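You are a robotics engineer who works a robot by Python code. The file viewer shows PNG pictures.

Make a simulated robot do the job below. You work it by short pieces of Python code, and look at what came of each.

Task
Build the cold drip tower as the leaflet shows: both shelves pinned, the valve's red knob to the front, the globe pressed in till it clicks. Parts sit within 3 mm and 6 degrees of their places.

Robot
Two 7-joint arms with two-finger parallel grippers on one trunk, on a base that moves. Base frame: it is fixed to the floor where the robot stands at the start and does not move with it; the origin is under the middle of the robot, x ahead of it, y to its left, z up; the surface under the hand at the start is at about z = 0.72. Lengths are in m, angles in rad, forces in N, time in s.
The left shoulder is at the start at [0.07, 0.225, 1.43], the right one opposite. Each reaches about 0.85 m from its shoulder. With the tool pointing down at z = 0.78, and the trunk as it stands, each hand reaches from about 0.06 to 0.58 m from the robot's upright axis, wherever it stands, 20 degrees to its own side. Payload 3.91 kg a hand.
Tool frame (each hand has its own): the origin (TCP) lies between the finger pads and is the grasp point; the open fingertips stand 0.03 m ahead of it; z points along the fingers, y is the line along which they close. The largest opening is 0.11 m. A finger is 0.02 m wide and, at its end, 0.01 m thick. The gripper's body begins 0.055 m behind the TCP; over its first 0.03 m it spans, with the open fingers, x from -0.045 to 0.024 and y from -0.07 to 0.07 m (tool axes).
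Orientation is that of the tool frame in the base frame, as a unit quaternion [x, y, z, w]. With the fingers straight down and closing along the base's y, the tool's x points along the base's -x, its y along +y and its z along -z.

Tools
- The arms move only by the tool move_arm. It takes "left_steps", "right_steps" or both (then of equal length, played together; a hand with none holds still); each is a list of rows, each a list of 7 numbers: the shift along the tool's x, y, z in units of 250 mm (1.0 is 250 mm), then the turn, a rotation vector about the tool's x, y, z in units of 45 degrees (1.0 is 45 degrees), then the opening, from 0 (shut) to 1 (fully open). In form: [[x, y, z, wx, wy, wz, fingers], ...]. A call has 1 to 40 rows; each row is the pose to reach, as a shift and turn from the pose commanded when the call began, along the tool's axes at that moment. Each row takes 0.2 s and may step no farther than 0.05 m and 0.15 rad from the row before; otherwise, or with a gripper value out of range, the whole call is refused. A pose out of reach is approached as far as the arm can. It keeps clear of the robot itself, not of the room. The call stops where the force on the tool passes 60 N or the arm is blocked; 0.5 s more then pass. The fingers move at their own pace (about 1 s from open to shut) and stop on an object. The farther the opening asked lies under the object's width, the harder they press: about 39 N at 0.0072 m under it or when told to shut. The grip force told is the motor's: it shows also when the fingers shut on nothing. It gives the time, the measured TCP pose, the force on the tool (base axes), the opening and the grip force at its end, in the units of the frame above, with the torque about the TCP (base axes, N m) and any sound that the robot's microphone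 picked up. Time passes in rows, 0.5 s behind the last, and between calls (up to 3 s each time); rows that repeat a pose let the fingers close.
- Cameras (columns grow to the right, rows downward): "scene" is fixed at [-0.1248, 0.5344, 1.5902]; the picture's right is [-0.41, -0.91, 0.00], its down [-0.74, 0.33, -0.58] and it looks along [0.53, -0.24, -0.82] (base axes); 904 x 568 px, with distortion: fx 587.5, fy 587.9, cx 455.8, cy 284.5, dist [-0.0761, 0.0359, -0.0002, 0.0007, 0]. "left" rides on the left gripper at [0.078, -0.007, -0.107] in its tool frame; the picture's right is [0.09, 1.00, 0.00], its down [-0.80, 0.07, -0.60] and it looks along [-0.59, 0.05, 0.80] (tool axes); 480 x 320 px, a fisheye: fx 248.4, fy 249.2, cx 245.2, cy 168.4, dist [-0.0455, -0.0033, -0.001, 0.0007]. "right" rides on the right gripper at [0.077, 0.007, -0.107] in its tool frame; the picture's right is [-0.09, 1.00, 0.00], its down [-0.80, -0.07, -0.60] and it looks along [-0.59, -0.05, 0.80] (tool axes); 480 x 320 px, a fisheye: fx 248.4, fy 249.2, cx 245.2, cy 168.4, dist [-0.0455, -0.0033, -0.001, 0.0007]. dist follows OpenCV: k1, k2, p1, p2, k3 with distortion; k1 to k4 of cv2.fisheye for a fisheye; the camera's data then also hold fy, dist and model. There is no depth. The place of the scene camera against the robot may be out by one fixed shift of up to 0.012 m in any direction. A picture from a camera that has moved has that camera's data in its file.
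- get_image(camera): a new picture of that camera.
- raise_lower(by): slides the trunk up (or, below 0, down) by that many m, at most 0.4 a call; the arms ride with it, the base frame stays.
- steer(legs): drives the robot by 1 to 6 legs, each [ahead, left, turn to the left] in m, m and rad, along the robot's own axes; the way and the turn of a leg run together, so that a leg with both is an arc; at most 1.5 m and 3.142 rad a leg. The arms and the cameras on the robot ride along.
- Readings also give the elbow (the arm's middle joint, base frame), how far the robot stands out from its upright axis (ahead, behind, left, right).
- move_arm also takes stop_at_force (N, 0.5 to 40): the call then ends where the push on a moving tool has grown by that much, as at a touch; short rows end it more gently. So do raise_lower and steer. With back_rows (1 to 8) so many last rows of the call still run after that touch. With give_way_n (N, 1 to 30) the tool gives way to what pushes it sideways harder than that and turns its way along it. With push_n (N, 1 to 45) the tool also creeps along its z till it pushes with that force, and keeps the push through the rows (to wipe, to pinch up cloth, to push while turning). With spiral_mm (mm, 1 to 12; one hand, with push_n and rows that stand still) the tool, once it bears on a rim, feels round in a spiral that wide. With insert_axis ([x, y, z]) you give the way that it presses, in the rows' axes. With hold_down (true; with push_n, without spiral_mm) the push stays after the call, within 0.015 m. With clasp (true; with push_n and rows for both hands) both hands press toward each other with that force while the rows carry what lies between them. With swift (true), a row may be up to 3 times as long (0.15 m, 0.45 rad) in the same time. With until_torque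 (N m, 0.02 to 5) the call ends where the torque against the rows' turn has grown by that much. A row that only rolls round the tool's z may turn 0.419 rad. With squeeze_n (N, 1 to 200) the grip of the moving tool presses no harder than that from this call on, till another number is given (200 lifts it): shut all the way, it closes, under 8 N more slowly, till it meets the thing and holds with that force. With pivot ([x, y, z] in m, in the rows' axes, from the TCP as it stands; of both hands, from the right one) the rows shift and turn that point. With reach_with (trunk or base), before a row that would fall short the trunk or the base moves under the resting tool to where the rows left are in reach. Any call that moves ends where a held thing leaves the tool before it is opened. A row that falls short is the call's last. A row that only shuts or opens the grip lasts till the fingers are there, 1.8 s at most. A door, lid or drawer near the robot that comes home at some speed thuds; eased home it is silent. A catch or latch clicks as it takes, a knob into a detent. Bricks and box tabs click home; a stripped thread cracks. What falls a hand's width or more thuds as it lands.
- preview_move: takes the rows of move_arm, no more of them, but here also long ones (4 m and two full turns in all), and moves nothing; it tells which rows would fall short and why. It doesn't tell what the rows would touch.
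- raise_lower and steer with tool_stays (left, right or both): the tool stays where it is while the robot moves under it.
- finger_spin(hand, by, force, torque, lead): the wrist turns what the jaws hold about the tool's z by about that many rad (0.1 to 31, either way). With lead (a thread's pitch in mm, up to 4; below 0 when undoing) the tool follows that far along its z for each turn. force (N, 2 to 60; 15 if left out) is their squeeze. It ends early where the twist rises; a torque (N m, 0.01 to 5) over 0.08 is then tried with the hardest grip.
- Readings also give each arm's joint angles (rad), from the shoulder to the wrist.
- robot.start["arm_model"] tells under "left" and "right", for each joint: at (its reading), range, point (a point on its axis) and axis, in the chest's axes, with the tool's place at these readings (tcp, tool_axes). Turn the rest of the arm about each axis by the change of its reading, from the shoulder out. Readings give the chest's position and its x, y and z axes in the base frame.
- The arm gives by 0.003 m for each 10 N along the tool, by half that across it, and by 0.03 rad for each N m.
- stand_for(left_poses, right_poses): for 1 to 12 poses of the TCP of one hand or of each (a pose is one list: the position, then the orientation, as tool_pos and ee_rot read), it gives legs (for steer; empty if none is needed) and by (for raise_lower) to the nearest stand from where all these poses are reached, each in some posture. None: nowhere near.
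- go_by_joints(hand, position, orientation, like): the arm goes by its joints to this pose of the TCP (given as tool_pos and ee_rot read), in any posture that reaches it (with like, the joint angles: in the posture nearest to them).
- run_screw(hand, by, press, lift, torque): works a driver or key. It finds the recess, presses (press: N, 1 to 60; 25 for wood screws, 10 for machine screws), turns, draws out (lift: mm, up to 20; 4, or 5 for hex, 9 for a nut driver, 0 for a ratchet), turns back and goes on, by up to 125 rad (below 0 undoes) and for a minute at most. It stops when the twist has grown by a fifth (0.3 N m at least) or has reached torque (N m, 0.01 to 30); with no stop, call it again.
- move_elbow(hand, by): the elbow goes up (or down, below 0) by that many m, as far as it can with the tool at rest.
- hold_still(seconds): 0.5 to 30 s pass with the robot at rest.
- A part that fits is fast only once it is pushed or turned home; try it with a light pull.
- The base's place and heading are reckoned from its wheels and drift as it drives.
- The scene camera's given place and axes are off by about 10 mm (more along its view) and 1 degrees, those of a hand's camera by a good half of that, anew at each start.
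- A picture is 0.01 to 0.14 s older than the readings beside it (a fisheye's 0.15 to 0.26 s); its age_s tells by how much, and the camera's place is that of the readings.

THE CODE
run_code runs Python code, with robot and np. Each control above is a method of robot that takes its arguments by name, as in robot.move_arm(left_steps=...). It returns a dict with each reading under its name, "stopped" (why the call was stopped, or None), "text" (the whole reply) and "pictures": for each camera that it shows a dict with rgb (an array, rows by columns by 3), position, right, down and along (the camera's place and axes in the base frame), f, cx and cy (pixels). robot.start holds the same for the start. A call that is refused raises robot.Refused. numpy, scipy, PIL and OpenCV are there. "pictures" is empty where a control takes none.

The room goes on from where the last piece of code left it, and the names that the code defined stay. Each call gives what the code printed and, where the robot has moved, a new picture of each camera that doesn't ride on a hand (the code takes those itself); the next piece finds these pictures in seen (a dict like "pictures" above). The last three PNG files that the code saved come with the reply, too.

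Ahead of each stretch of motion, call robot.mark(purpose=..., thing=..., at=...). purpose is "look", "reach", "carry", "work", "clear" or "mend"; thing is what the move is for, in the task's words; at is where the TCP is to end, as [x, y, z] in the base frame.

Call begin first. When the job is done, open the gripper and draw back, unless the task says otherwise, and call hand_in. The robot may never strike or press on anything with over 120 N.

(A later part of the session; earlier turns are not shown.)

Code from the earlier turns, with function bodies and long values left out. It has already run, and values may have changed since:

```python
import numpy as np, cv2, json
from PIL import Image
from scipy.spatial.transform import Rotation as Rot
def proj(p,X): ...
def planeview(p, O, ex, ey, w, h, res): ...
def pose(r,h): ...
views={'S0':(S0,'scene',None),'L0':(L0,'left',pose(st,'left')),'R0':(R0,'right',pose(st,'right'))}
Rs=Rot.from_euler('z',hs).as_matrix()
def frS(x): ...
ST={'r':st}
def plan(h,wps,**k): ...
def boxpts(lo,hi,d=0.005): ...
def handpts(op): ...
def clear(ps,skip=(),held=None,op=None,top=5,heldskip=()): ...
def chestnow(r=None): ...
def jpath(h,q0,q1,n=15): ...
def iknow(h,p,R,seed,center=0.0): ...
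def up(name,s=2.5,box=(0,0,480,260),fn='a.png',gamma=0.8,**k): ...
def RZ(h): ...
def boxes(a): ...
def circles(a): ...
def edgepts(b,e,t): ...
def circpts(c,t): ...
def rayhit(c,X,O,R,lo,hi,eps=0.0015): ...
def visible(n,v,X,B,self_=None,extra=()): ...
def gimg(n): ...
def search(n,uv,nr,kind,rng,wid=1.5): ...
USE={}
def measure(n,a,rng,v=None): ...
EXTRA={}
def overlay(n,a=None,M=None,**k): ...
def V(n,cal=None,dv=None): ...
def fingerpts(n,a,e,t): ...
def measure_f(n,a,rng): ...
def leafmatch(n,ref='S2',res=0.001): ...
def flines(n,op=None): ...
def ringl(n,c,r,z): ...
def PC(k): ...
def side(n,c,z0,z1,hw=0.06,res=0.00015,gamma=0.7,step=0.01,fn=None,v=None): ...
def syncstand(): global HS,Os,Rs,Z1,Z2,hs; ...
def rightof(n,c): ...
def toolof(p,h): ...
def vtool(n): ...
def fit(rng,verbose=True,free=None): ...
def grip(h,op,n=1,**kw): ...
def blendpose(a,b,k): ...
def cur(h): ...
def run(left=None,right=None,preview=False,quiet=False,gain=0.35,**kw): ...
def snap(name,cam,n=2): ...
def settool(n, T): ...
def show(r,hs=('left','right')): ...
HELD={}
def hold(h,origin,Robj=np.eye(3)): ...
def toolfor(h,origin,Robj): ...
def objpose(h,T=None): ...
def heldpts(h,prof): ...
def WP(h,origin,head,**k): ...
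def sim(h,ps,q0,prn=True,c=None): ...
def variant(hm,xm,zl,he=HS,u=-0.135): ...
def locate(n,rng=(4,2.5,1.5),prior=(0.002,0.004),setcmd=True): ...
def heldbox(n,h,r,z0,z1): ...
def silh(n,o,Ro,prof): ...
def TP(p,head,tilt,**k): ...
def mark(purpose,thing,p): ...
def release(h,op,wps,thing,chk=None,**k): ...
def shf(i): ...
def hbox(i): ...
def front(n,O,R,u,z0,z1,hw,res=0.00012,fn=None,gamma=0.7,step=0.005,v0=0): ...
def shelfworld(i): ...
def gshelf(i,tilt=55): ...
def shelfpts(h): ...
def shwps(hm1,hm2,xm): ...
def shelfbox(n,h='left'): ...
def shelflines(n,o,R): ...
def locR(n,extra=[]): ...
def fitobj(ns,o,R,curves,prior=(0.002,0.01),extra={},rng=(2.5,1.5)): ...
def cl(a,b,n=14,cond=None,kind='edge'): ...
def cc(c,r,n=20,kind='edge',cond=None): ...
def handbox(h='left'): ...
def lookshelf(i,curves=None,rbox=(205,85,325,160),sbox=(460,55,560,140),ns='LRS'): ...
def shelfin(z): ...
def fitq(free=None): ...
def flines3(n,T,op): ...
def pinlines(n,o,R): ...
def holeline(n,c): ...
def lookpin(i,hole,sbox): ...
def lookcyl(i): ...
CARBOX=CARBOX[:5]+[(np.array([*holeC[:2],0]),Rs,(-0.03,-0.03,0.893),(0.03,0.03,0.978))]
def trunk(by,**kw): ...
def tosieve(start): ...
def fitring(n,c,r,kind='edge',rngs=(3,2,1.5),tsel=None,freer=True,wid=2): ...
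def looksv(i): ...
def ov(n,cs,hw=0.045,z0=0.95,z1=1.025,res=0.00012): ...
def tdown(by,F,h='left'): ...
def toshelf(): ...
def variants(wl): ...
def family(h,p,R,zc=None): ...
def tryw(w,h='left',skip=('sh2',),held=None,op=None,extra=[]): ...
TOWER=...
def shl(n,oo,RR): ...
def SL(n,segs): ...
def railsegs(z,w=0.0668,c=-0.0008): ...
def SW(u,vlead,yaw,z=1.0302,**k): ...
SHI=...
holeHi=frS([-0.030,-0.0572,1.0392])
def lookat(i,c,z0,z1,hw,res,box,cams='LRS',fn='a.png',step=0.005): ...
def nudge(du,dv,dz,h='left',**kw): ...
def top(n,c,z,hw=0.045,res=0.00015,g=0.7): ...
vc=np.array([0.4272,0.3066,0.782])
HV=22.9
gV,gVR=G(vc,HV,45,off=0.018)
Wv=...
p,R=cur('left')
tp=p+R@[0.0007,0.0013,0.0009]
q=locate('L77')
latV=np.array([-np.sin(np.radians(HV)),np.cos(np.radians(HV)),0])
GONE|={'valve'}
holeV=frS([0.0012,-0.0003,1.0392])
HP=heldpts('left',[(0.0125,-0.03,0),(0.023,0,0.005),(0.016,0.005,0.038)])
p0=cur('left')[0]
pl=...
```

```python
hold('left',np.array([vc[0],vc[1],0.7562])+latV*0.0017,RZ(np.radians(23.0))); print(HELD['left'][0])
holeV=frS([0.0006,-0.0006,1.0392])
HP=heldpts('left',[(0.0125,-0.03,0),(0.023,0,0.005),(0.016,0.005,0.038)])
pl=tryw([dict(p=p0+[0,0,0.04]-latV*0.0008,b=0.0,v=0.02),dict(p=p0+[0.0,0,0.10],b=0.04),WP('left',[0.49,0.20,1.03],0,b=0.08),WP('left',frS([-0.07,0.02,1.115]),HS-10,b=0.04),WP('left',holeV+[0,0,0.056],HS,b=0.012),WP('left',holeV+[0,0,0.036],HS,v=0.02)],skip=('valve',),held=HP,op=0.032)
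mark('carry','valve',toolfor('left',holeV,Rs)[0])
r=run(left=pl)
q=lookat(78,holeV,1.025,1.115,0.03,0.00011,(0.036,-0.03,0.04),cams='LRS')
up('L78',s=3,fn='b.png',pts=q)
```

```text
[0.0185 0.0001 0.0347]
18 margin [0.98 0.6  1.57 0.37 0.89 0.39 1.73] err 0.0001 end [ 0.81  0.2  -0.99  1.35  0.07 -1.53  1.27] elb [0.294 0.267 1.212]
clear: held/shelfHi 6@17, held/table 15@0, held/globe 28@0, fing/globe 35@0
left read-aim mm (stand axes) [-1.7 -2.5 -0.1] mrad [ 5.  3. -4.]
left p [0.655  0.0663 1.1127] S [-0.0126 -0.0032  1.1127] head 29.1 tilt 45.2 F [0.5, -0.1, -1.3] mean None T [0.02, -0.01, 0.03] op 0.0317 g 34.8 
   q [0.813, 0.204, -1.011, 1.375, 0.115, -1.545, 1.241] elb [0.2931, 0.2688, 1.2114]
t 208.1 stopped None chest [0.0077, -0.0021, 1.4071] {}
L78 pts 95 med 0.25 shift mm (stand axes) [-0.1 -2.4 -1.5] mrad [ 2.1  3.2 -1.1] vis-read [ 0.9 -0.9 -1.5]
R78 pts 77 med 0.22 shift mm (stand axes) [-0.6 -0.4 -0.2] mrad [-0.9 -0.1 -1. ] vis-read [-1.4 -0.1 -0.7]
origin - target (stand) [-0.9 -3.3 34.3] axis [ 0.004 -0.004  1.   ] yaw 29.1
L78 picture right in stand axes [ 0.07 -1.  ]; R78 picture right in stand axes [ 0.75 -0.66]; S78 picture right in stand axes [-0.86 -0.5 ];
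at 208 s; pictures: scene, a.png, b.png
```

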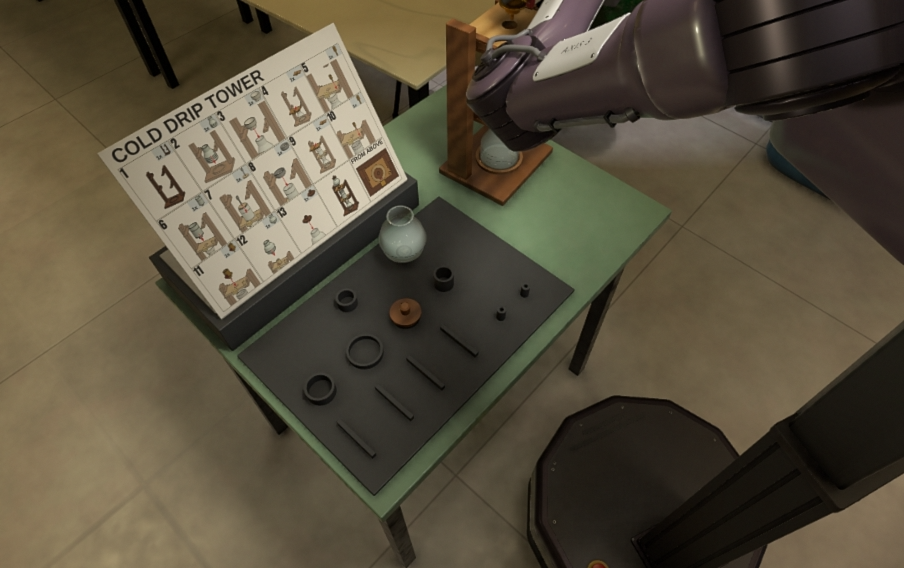

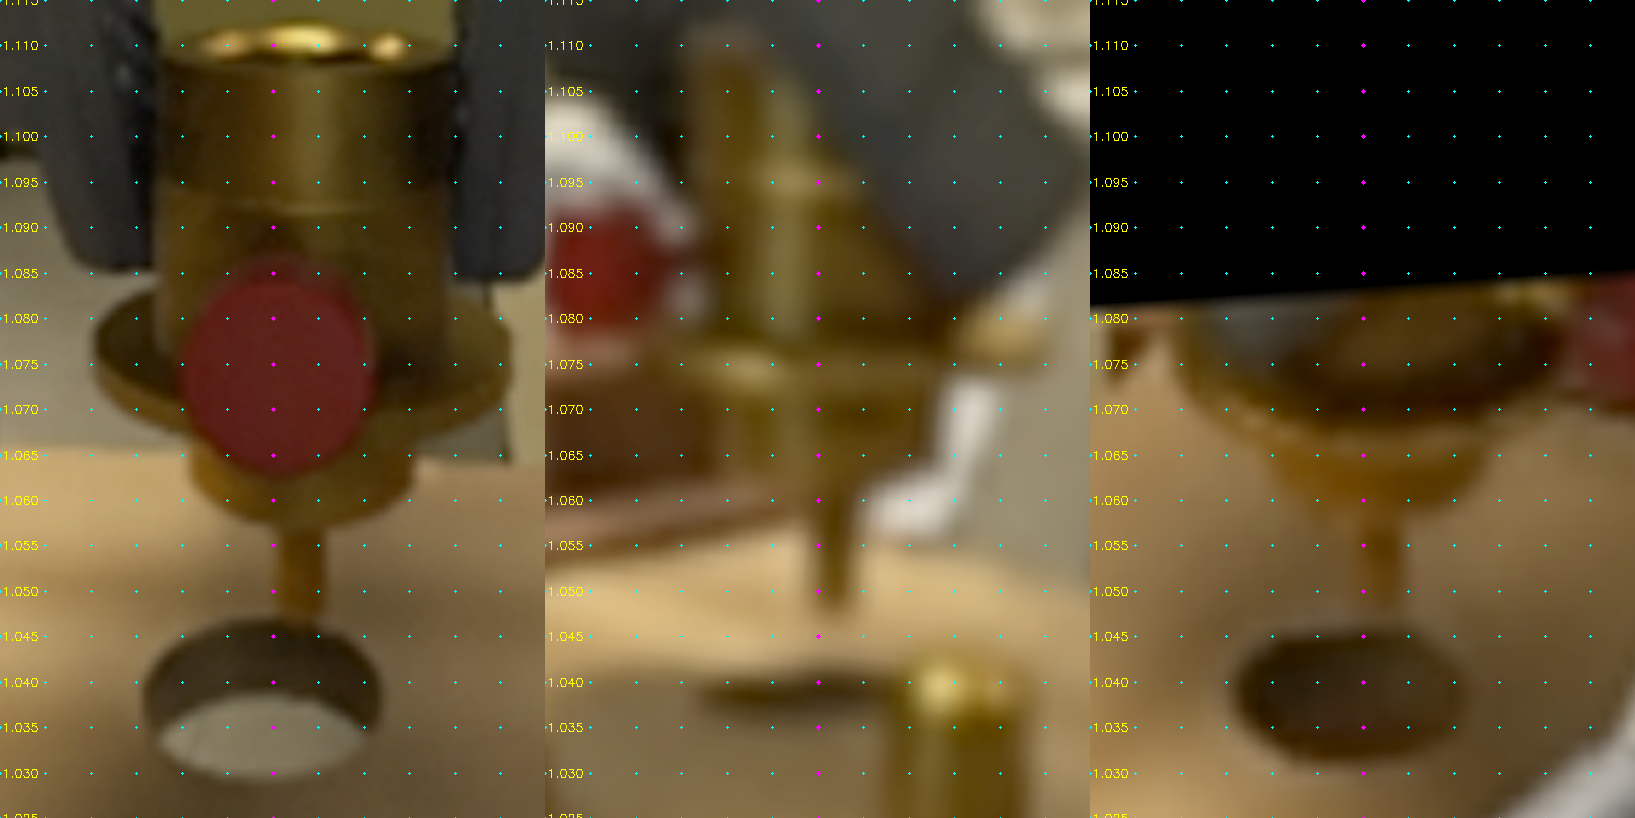

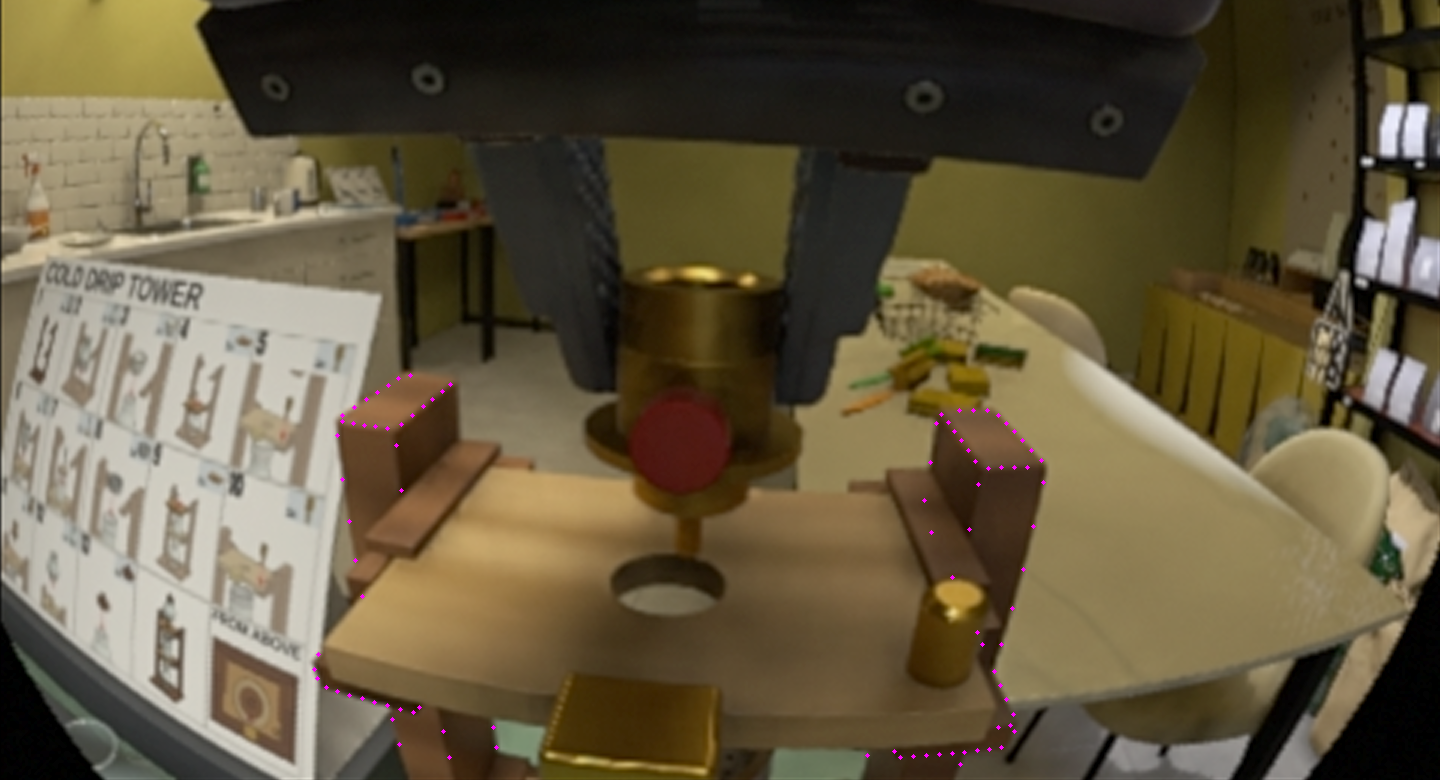

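```python
p0,R0=cur('left'); R1=Rot.from_rotvec(Rs@[-0.004,-0.004,0.003]).as_matrix()@R0
o,_=objpose('left'); d=Rs@[0.0014,0.0044,0]; off=p0-o; off1=R1@R0.T@off
pl=plan('left',[dict(p=o+d+[0,0,-0.008]+off1,R=R1,v=0.008,b=0.003),dict(p=o+d+[0,0,-0.0205]+off1,R=R1,v=0.008)])
r=run(left=pl,stop_at_force=4)
q=lookat(79,holeV,1.025,1.075,0.025,0.00009,(0.036,-0.03,0.04),cams='LRS')
```

```text
left read-aim mm (stand axes) [-0.   2.3  0.5] mrad [ 0. -0.  6.]
left p [0.654  0.0725 1.0911] S [-0.0104  0.0027  1.0911] head 29.4 tilt 45.0 F [-0.2, 0.1, -1.7] mean None T [-0.04, 0.01, 0.01] op 0.0317 g 34.4 
   q [0.796, 0.218, -1.038, 1.353, 0.134, -1.504, 1.262] elb [0.2888, 0.275, 1.2066]
t 209.9 stopped None chest [0.008, -0.0021, 1.4071] {}
L79 pts 105 med 0.26 shift mm (stand axes) [ 0.1 -0.  -1. ] mrad [-1.1  1.4  2.5] vis-read [ 0.2 -1.3 -1.2]
R79 pts 77 med 0.25 shift mm (stand axes) [-0.7 -0.   0.3] mrad [ 0.1 -0.2 -0.2] vis-read [-1.8 -0.1 -0.4]
origin - target (stand) [ 0.6  2.1 13. ] axis [0.002 0.001 1.   ] yaw 29.6
L79 picture right in stand axes [ 0.04 -1.  ]; R79 picture right in stand axes [ 0.75 -0.66]; S79 picture right in stand axes [-0.86 -0.5 ];
at 210 s; pictures: scene, a.png
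```

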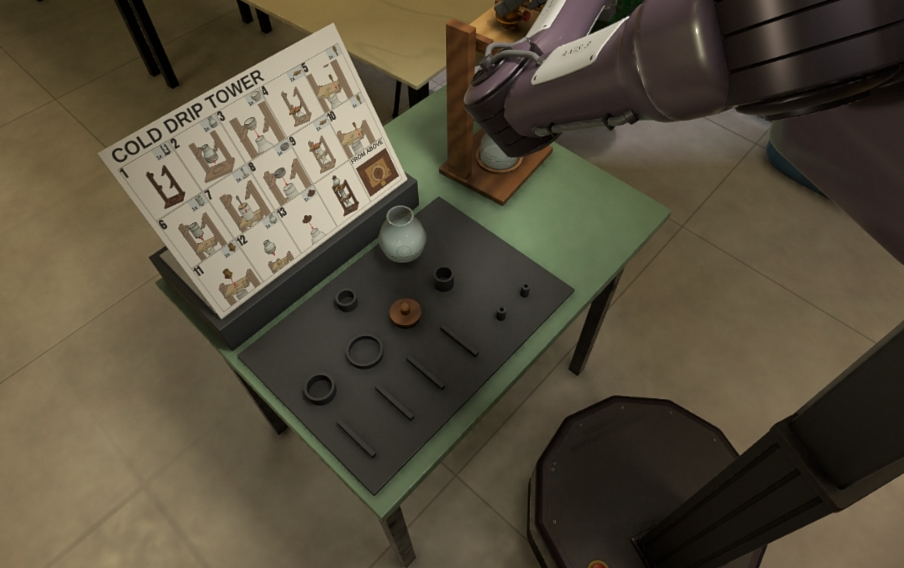

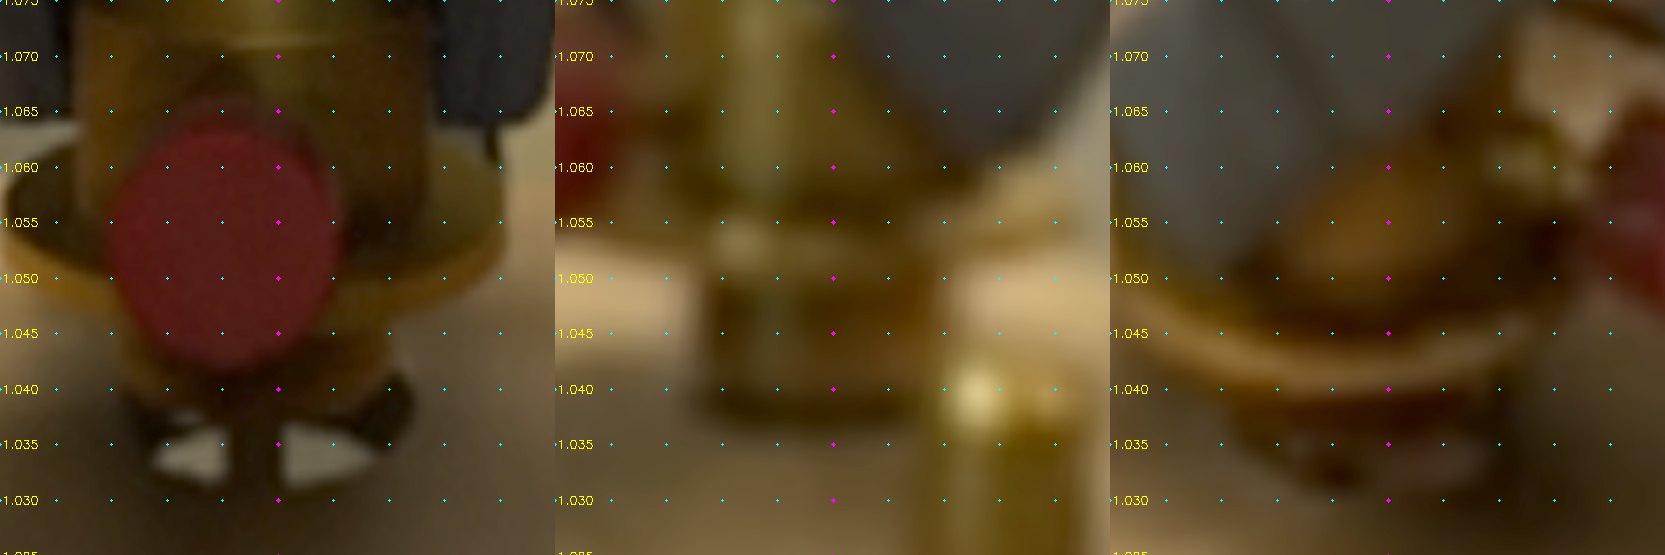

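```python
q=lookat(80,holeV,1.025,1.075,0.025,0.00009,(0.036,-0.03,0.04),cams='LRS')
a=np.hstack([side(k+'80',holeV,1.025,1.055,0.02,res=0.00006,step=0.005,gamma=0.45) for k in 'LR']); Image.fromarray(a).save('a.png')
```

```text
L80 pts 105 med 0.23 shift mm (stand axes) [ 0.  -0.2 -0.3] mrad [0.1 0.2 0.6] vis-read [ 0.2 -1.4 -1.3]
R80 pts 77 med 0.24 shift mm (stand axes) [-0.6  0.   0.2] mrad [ 0.1 -0.1 -0.4] vis-read [-1.9 -0.1 -0.4]
origin - target (stand) [ 0.6  2.  13. ] axis [0.002 0.    1.   ] yaw 29.6
L80 picture right in stand axes [ 0.04 -1.  ]; R80 picture right in stand axes [ 0.75 -0.66]; S80 picture right in stand axes [-0.86 -0.5 ];
at 210 s; pictures: a.png
```

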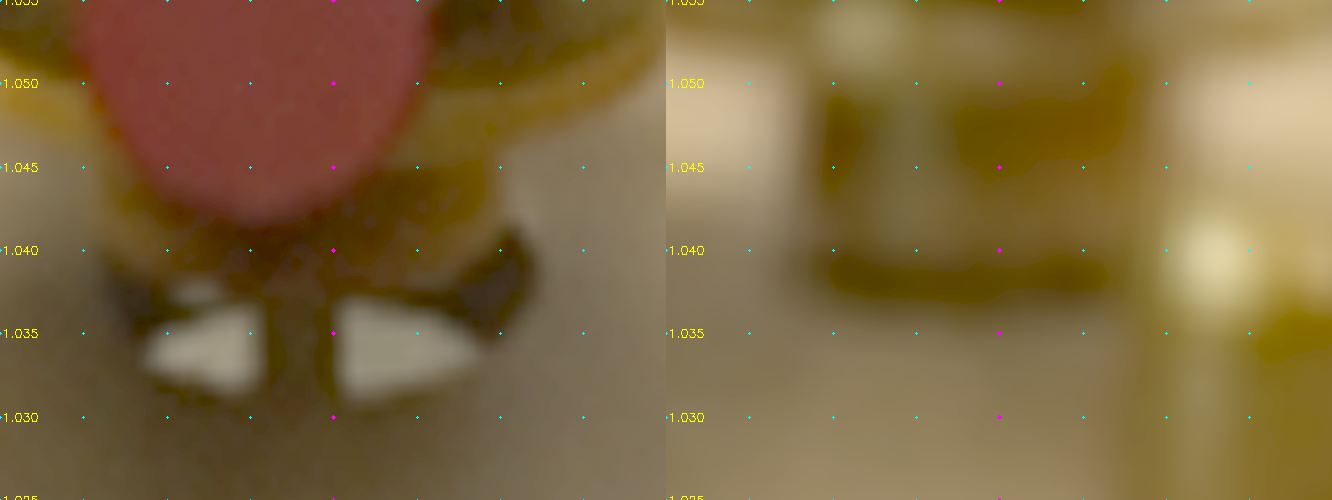

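```python
r=nudge(0.0,-1.3,-1.2)
q=lookat(81,holeV,1.025,1.075,0.025,0.00009,(0.036,-0.03,0.04),cams='LRS')
a=np.hstack([side(k+'81',holeV,1.025,1.055,0.02,res=0.00006,step=0.005,gamma=0.45) for k in 'LR']); Image.fromarray(a).save('a.png')
```

```text
left read-aim mm (stand axes) [0.3 1.  0.1] mrad [ 1. -1.  0.]
left p [0.6553 0.0713 1.0887] S [-0.0099  0.0011  1.0887] head 29.4 tilt 45.0 F [-0.3, -0.3, -1.7] mean None T [-0.04, 0.01, 0.0] op 0.0317 g 34.7 
   q [0.798, 0.215, -1.04, 1.347, 0.136, -1.503, 1.264] elb [0.2888, 0.2733, 1.2064]
t 210.6 stopped None chest [0.008, -0.0022, 1.4071] {}
L81 pts 110 med 0.28 shift mm (stand axes) [ 0.3  0.5 -0.6] mrad [-0.1  2.1 -0.5] vis-read [ 0.2  0.1 -0.6]
R81 pts 73 med 0.23 shift mm (stand axes) [-0.6  0.   0.1] mrad [ 0.2 -0.3 -0.3] vis-read [-1.9 -0.1 -0.4]
origin - target (stand) [ 1.1  1.8 11.2] axis [0.003 0.001 1.   ] yaw 29.6
L81 picture right in stand axes [ 0.04 -1.  ]; R81 picture right in stand axes [ 0.75 -0.66]; S81 picture right in stand axes [-0.86 -0.5 ];
at 211 s; pictures: scene, a.png
```

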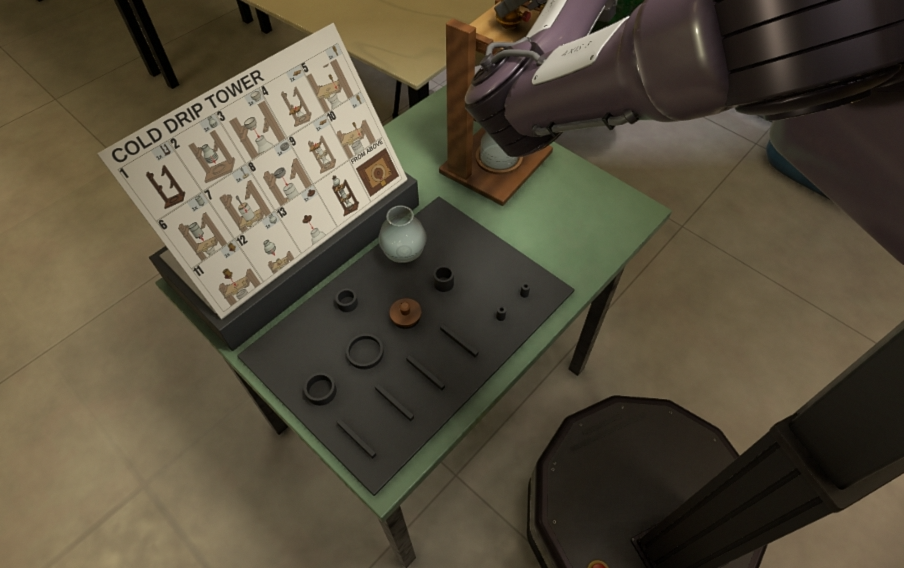

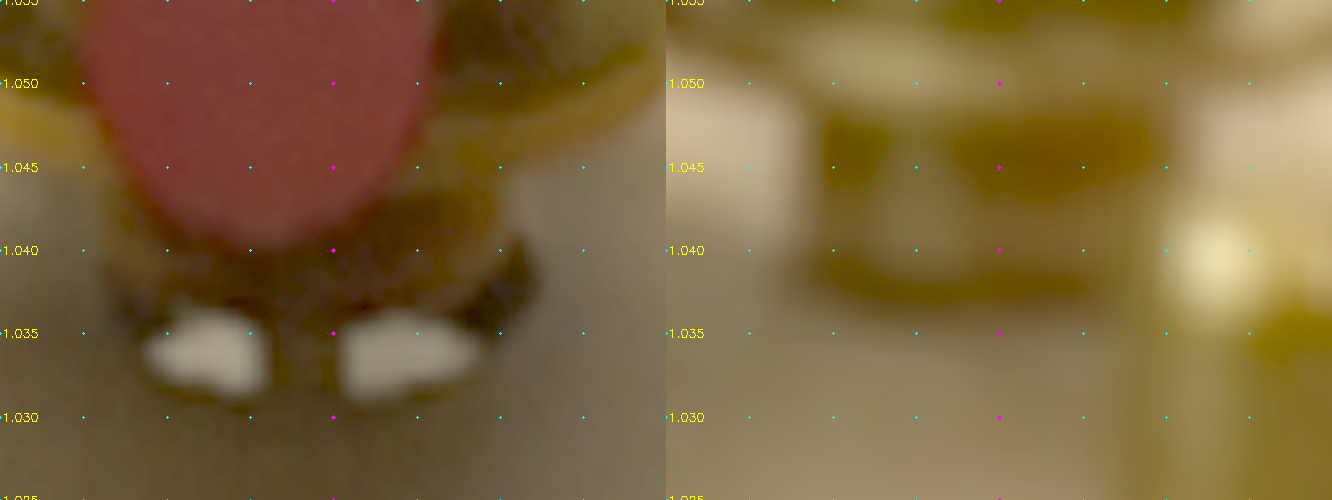

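```python
p0,R0=cur('left'); m0=pose(ST['r'],'left')
pl=[(p0+Rs@[-0.0003,-0.0008,0]-[0,0,d],R0,0.0) for d in (0.0003,0.002,0.005,0.008,0.0105,0.0125,0.0145,0.016)]
r=run(left=pl,stop_at_force=4.5)
print((pose(r,'left')[0]-m0[0])@Rs)
q=lookat(82,holeV,1.01,1.085,0.03,0.00011,(0.036,-0.03,0.04),cams='LRS')
up('L82',s=3,fn='b.png')
```

```text
left read-aim mm (stand axes) [-0.3 -1.  15.9] mrad [ 1. -3.  1.]
left p [0.6559 0.0696 1.088 ] S [-0.0102 -0.0007  1.088 ] head 29.4 tilt 45.0 F [-0.8, 0.1, -0.3] mean None T [-0.04, 0.0, 0.01] op 0.0317 g 34.6 
   q [0.798, 0.211, -1.045, 1.342, 0.14, -1.499, 1.265] elb [0.2871, 0.2709, 1.2064]
t 211.9 stopped stopped in row 4 (left hand): the force on the tool changed by as much as was asked; the commanded pose now lies on the row's line, as far along as the tool got chest [0.008, -0.0021, 1.4071] {'stopped in row 4 (left hand)': "the force on the tool changed by as much as was asked; the commanded pose now lies on the row's line, as far along as the tool got"}
[-0.0003 -0.0018 -0.0007]
L82 pts 112 med 0.29 shift mm (stand axes) [ 0.1  0.4 -1.7] mrad [-1.5  2.3 -0.7] vis-read [ 0.   0.6 -1.8]
R82 pts 71 med 0.21 shift mm (stand axes) [-0.4 -0.1 -0.2] mrad [ 0.4 -0.1 -0.9] vis-read [-1.8 -0.2 -0.9]
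origin - target (stand) [0.6 0.5 9.4] axis [0.003 0.001 1.   ] yaw 29.6
L82 picture right in stand axes [ 0.05 -1.  ]; R82 picture right in stand axes [ 0.75 -0.66]; S82 picture right in stand axes [-0.86 -0.5 ];
at 212 s; pictures: scene, a.png, b.png
```

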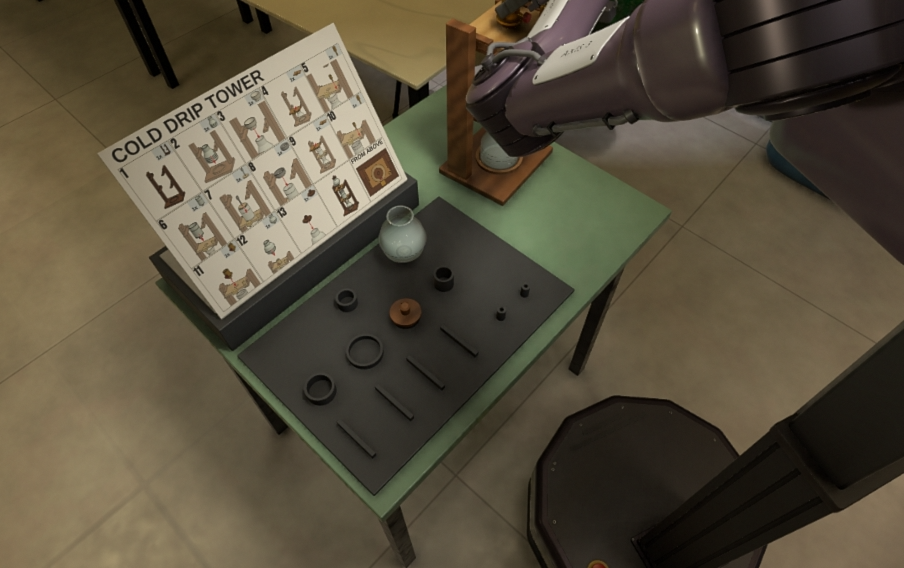

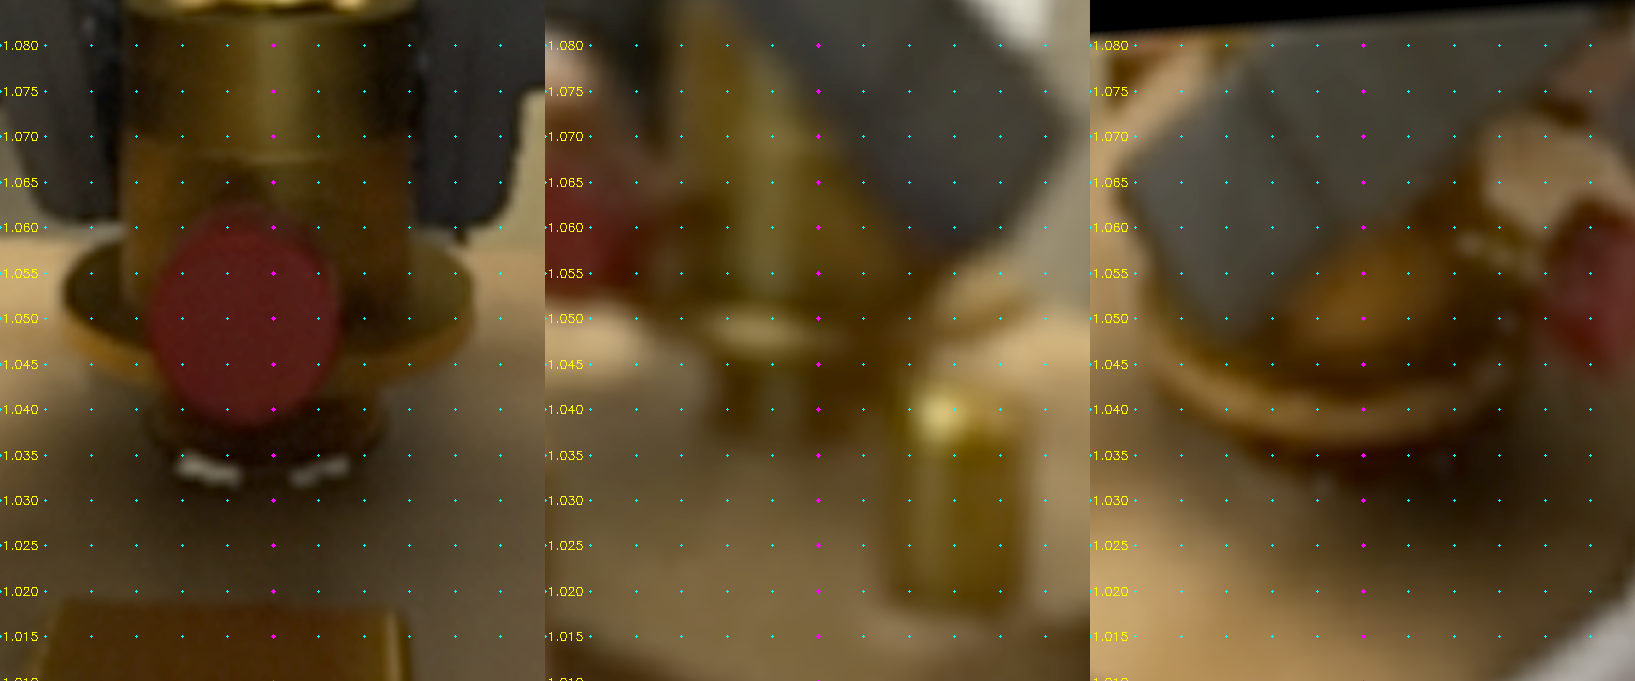

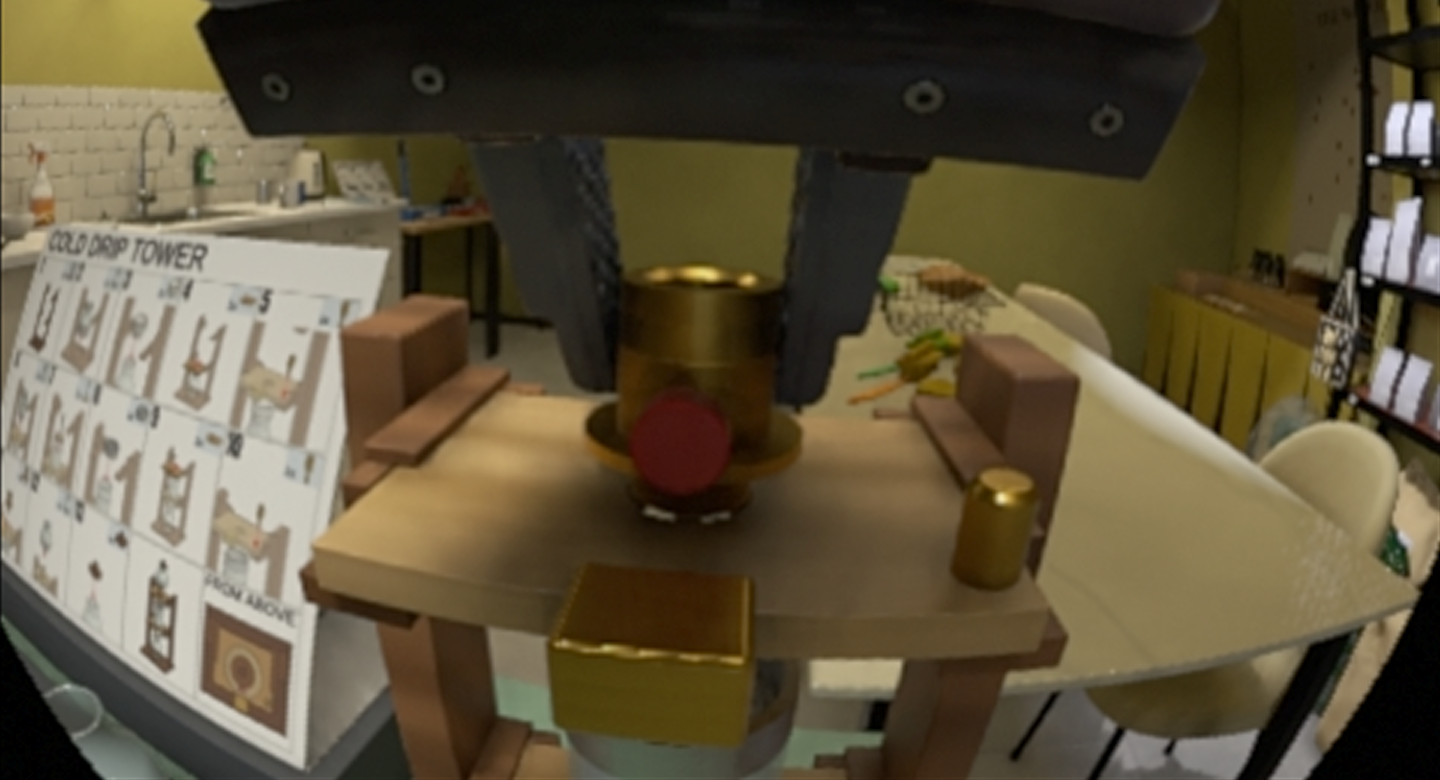

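```python
def topS(n,c,z,hw=0.02,res=0.00005,g=0.5,rings=()):
    v=V(n); O=np.array([c[0],c[1],z]); a=planeview(v,O+Rs@[hw,hw,0],-Rs[:,1],-Rs[:,0],int(2*hw/res),int(2*hw/res),res); a=np.ascontiguousarray((255*(a/255.)**g).astype(np.uint8))
    for x in np.arange(-0.04,0.041,0.005):
        for y in np.arange(-0.04,0.041,0.005): cv2.circle(a,(int(round((hw-y)/res)),int(round((hw-x)/res))),2 if abs(x)+abs(y)<1e-6 else 1,(255,0,255) if abs(x)+abs(y)<1e-6 else (0,255,255),-1)
    for r in rings:
        for t in np.linspace(0,2*np.pi,60): cv2.circle(a,(int(round((hw-r*np.sin(t))/res)),int(round((hw-r*np.cos(t))/res))),1,(255,255,0),-1)
    return a
Image.fromarray(np.hstack([topS(n,holeV,1.0392,rings=(0.0131,)) for n in ('L78','L82')])).save('a.png')
Image.fromarray(np.hstack([side(n,holeV,1.025,1.055,0.02,res=0.00006,step=0.005,gamma=0.5) for n in ('R75','R82')])).save('b.png')
```

```text
at 212 s; pictures: a.png, b.png
```

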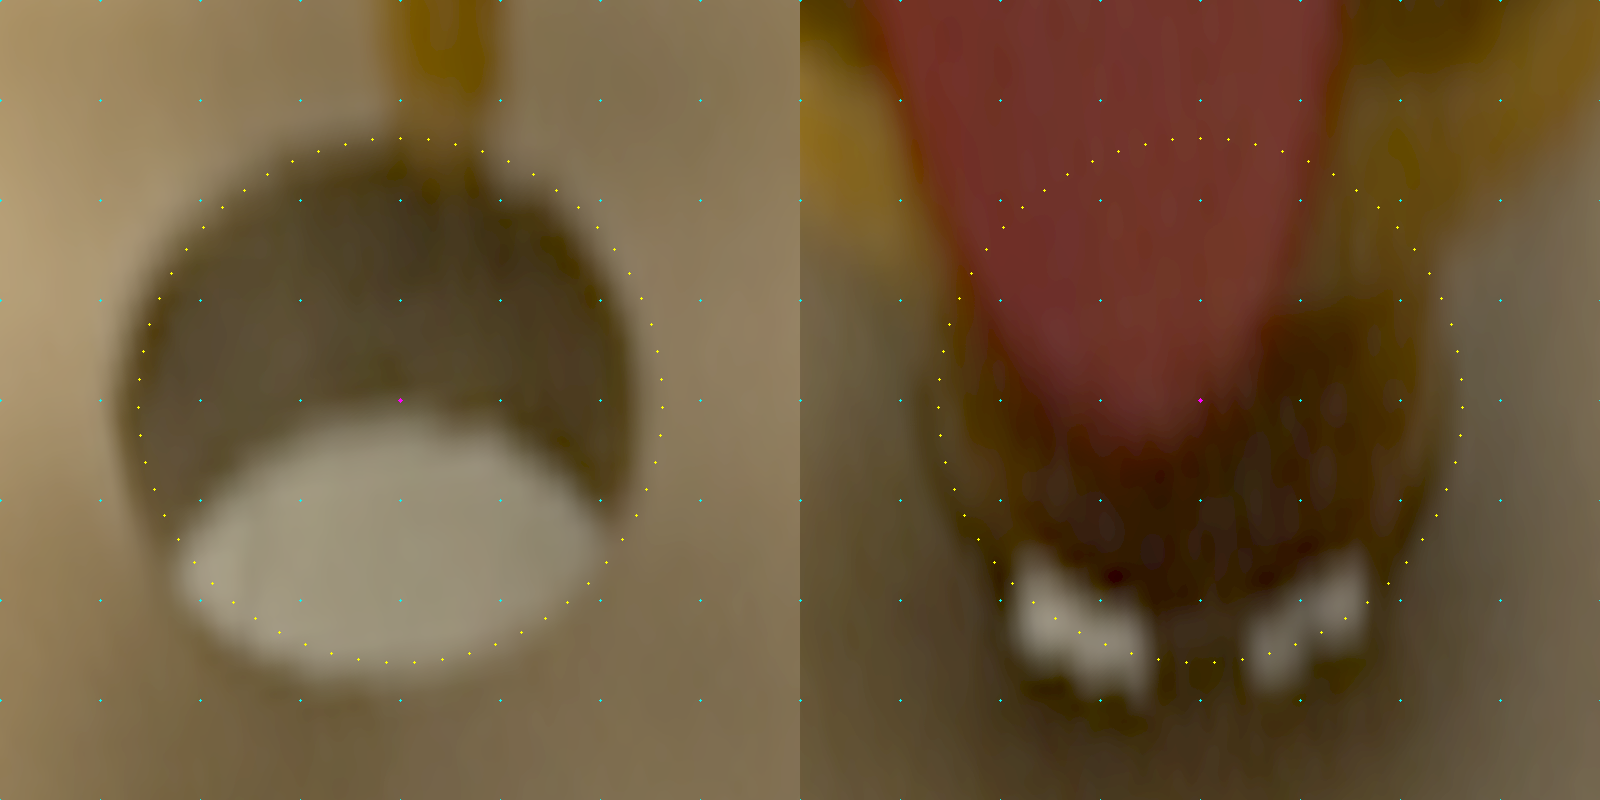

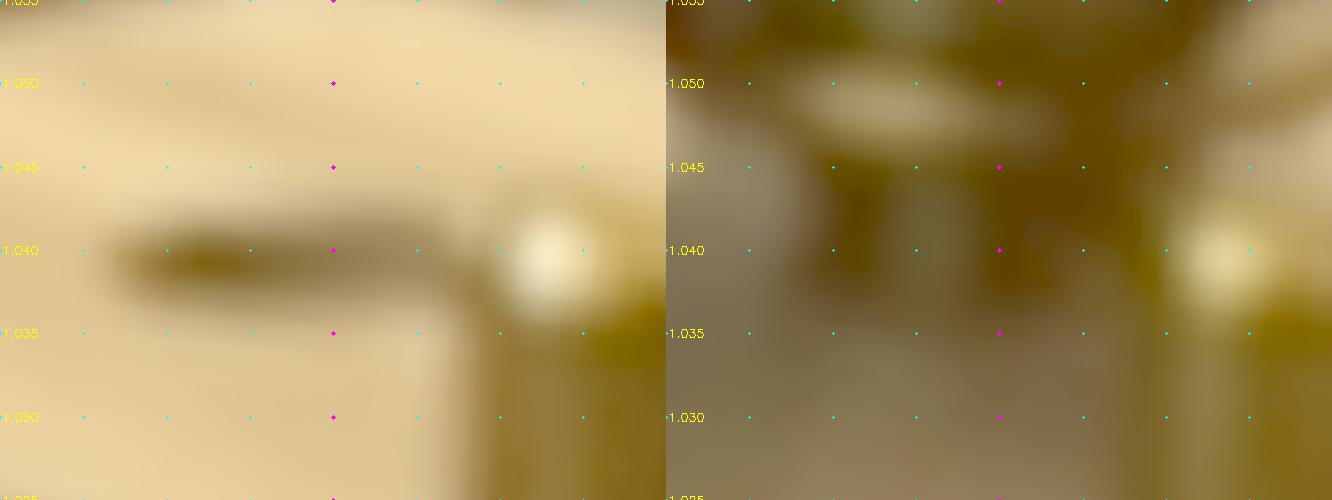

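```python
p0,R0=cur('left'); m0=pose(ST['r'],'left')
pl=[(p0+Rs@[-0.0014,0.0008,0]-[0,0,d],R0,0.0) for d in (-0.0008,0.0,0.002,0.005,0.008,0.0105,0.0125,0.0145)]
r=run(left=pl,stop_at_force=4.5)
print((pose(r,'left')[0]-m0[0])@Rs)
q=lookat(83,holeV,1.01,1.085,0.03,0.00011,(0.036,-0.03,0.04),cams='LRS')
Image.fromarray(topS('L83',holeV,1.0392,rings=(0.0131,))).save('b.png')
```

```text
left read-aim mm (stand axes) [-0.9  1.1  4.4] mrad [ 0. -4. -2.]
left p [0.6527 0.0707 1.0761] S [-0.0124  0.0018  1.0761] head 29.1 tilt 44.9 F [0.3, -0.6, -0.1] mean None T [-0.07, -0.04, -0.03] op 0.0317 g 34.5 
   q [0.789, 0.215, -1.065, 1.328, 0.152, -1.477, 1.276] elb [0.289, 0.2705, 1.2044]
t 214.4 stopped stopped in row 8 (left hand): the force on the tool changed by as much as was asked; the commanded pose now lies on the row's line, as far along as the tool got chest [0.0079, -0.0023, 1.4071] {'stopped in row 8 (left hand)': "the force on the tool changed by as much as was asked; the commanded pose now lies on the row's line, as far along as the tool got"}
[-0.0023  0.0025 -0.0119]
L83 pts 108 med 0.28 shift mm (stand axes) [ 0.2 -0.9 -1.6] mrad [-0.9  1.3  0.9] vis-read [ 0.4 -1.  -1.8]
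R83 pts 79 med 0.22 shift mm (stand axes) [-0.3 -0.   0.1] mrad [ 0.5  0.5 -0.6] vis-read [-1.6 -0.2 -0.8]
origin - target (stand) [-1.2  1.4 -2.6] axis [0.    0.002 1.   ] yaw 29.5
L83 picture right in stand axes [ 0.04 -1.  ]; R83 picture right in stand axes [ 0.75 -0.66]; S83 picture right in stand axes [-0.86 -0.5 ];
at 214 s; pictures: scene, a.png, b.png
```

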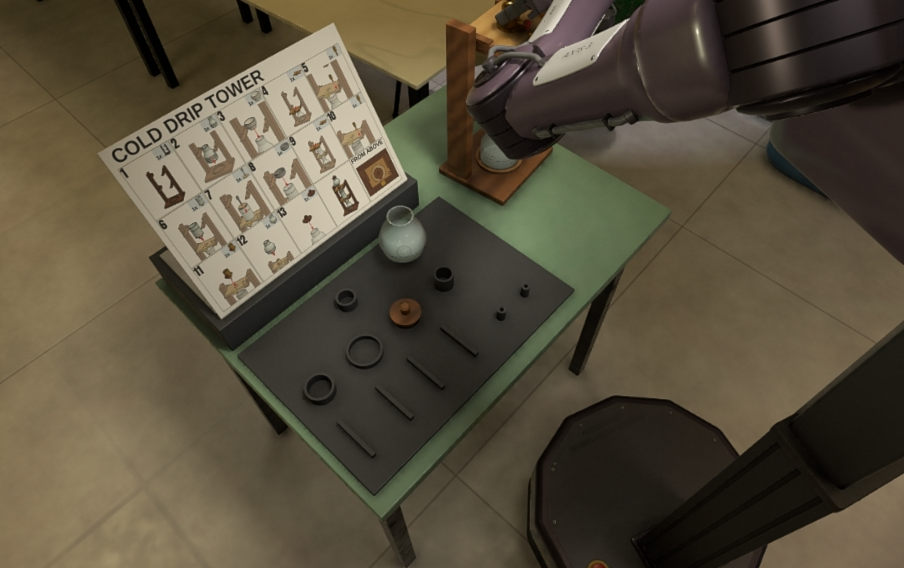

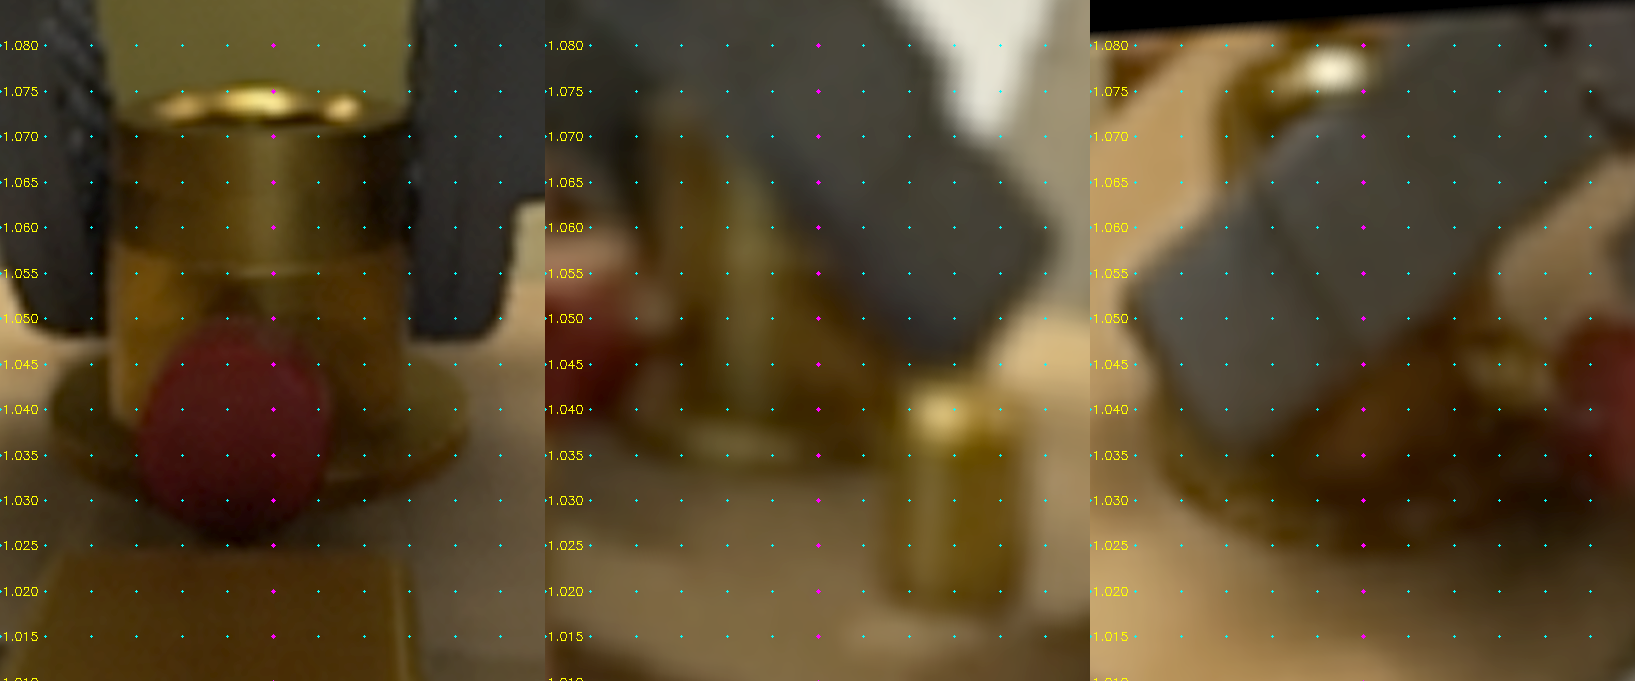

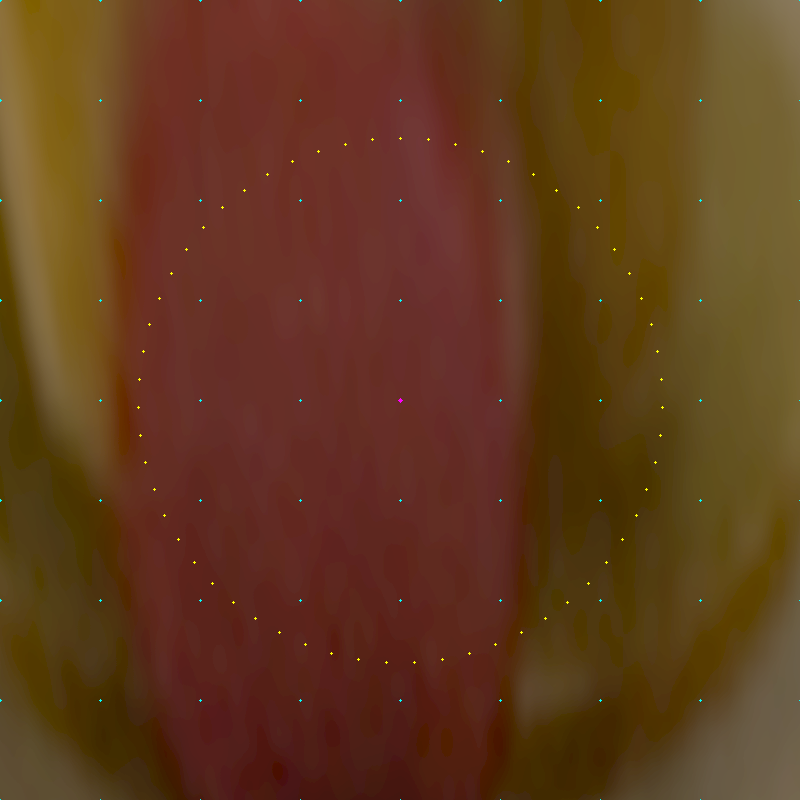

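```python
gc=PC('globe')
cands=[]
for n in views:
    v=V(n); d=gc-[0,0,0.06]-v['position']
    uv=proj(v,(gc-[0,0,0.06])[None])[0]; h,w=v['rgb'].shape[:2]
    if d@v['along']>0 and 20<uv[0]<w-20 and 20<uv[1]<h-20 and n[0]!='S': cands.append((np.linalg.norm(d),n,uv.round(),round(np.degrees(np.arctan2(d[1],d[0]))),round(np.degrees(np.arcsin(-d[2]/np.linalg.norm(d))))))
for c in sorted(cands)[:20]: print(round(c[0],3),c[1:])
Image.fromarray(np.hstack([side(n,gc,0.715,0.86,0.055,res=0.0002,step=0.01) for n in ('L75','L17','L20')])).save('a.png')
```

```text
0.113 ('L49', array([382.,  31.]), 45, 59)
0.114 ('L50', array([383.,  30.]), 45, 59)
0.149 ('L48', array([349.,  30.]), 39, 67)
0.191 ('L36', array([ 51., 104.]), -17, 3)
0.208 ('L44', array([439., 100.]), 30, 42)
0.212 ('L43', array([437., 100.]), 30, 42)
0.242 ('L77', array([245., 171.]), 26, 8)
0.244 ('L76', array([246., 169.]), 26, 9)
0.256 ('L42', array([401.,  76.]), 30, 53)
0.263 ('L28', array([109.,  66.]), -4, 11)
0.263 ('L35', array([109.,  66.]), -4, 11)
0.288 ('L75', array([245., 136.]), 26, 16)
0.335 ('L2', array([30., 64.]), -17, 15)
0.356 ('L70', array([295., 192.]), 20, 3)
0.361 ('L69', array([296., 189.]), 20, 4)
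0.369 ('R31', array([255., 192.]), 44, 3)
0.375 ('R30', array([256., 189.]), 44, 3)
0.375 ('L9', array([ 30., 132.]), -15, 10)
0.378 ('L1', array([185., 145.]), -21, 57)
0.385 ('L68', array([292., 174.]), 19, 8)
at 214 s; pictures: a.png
```

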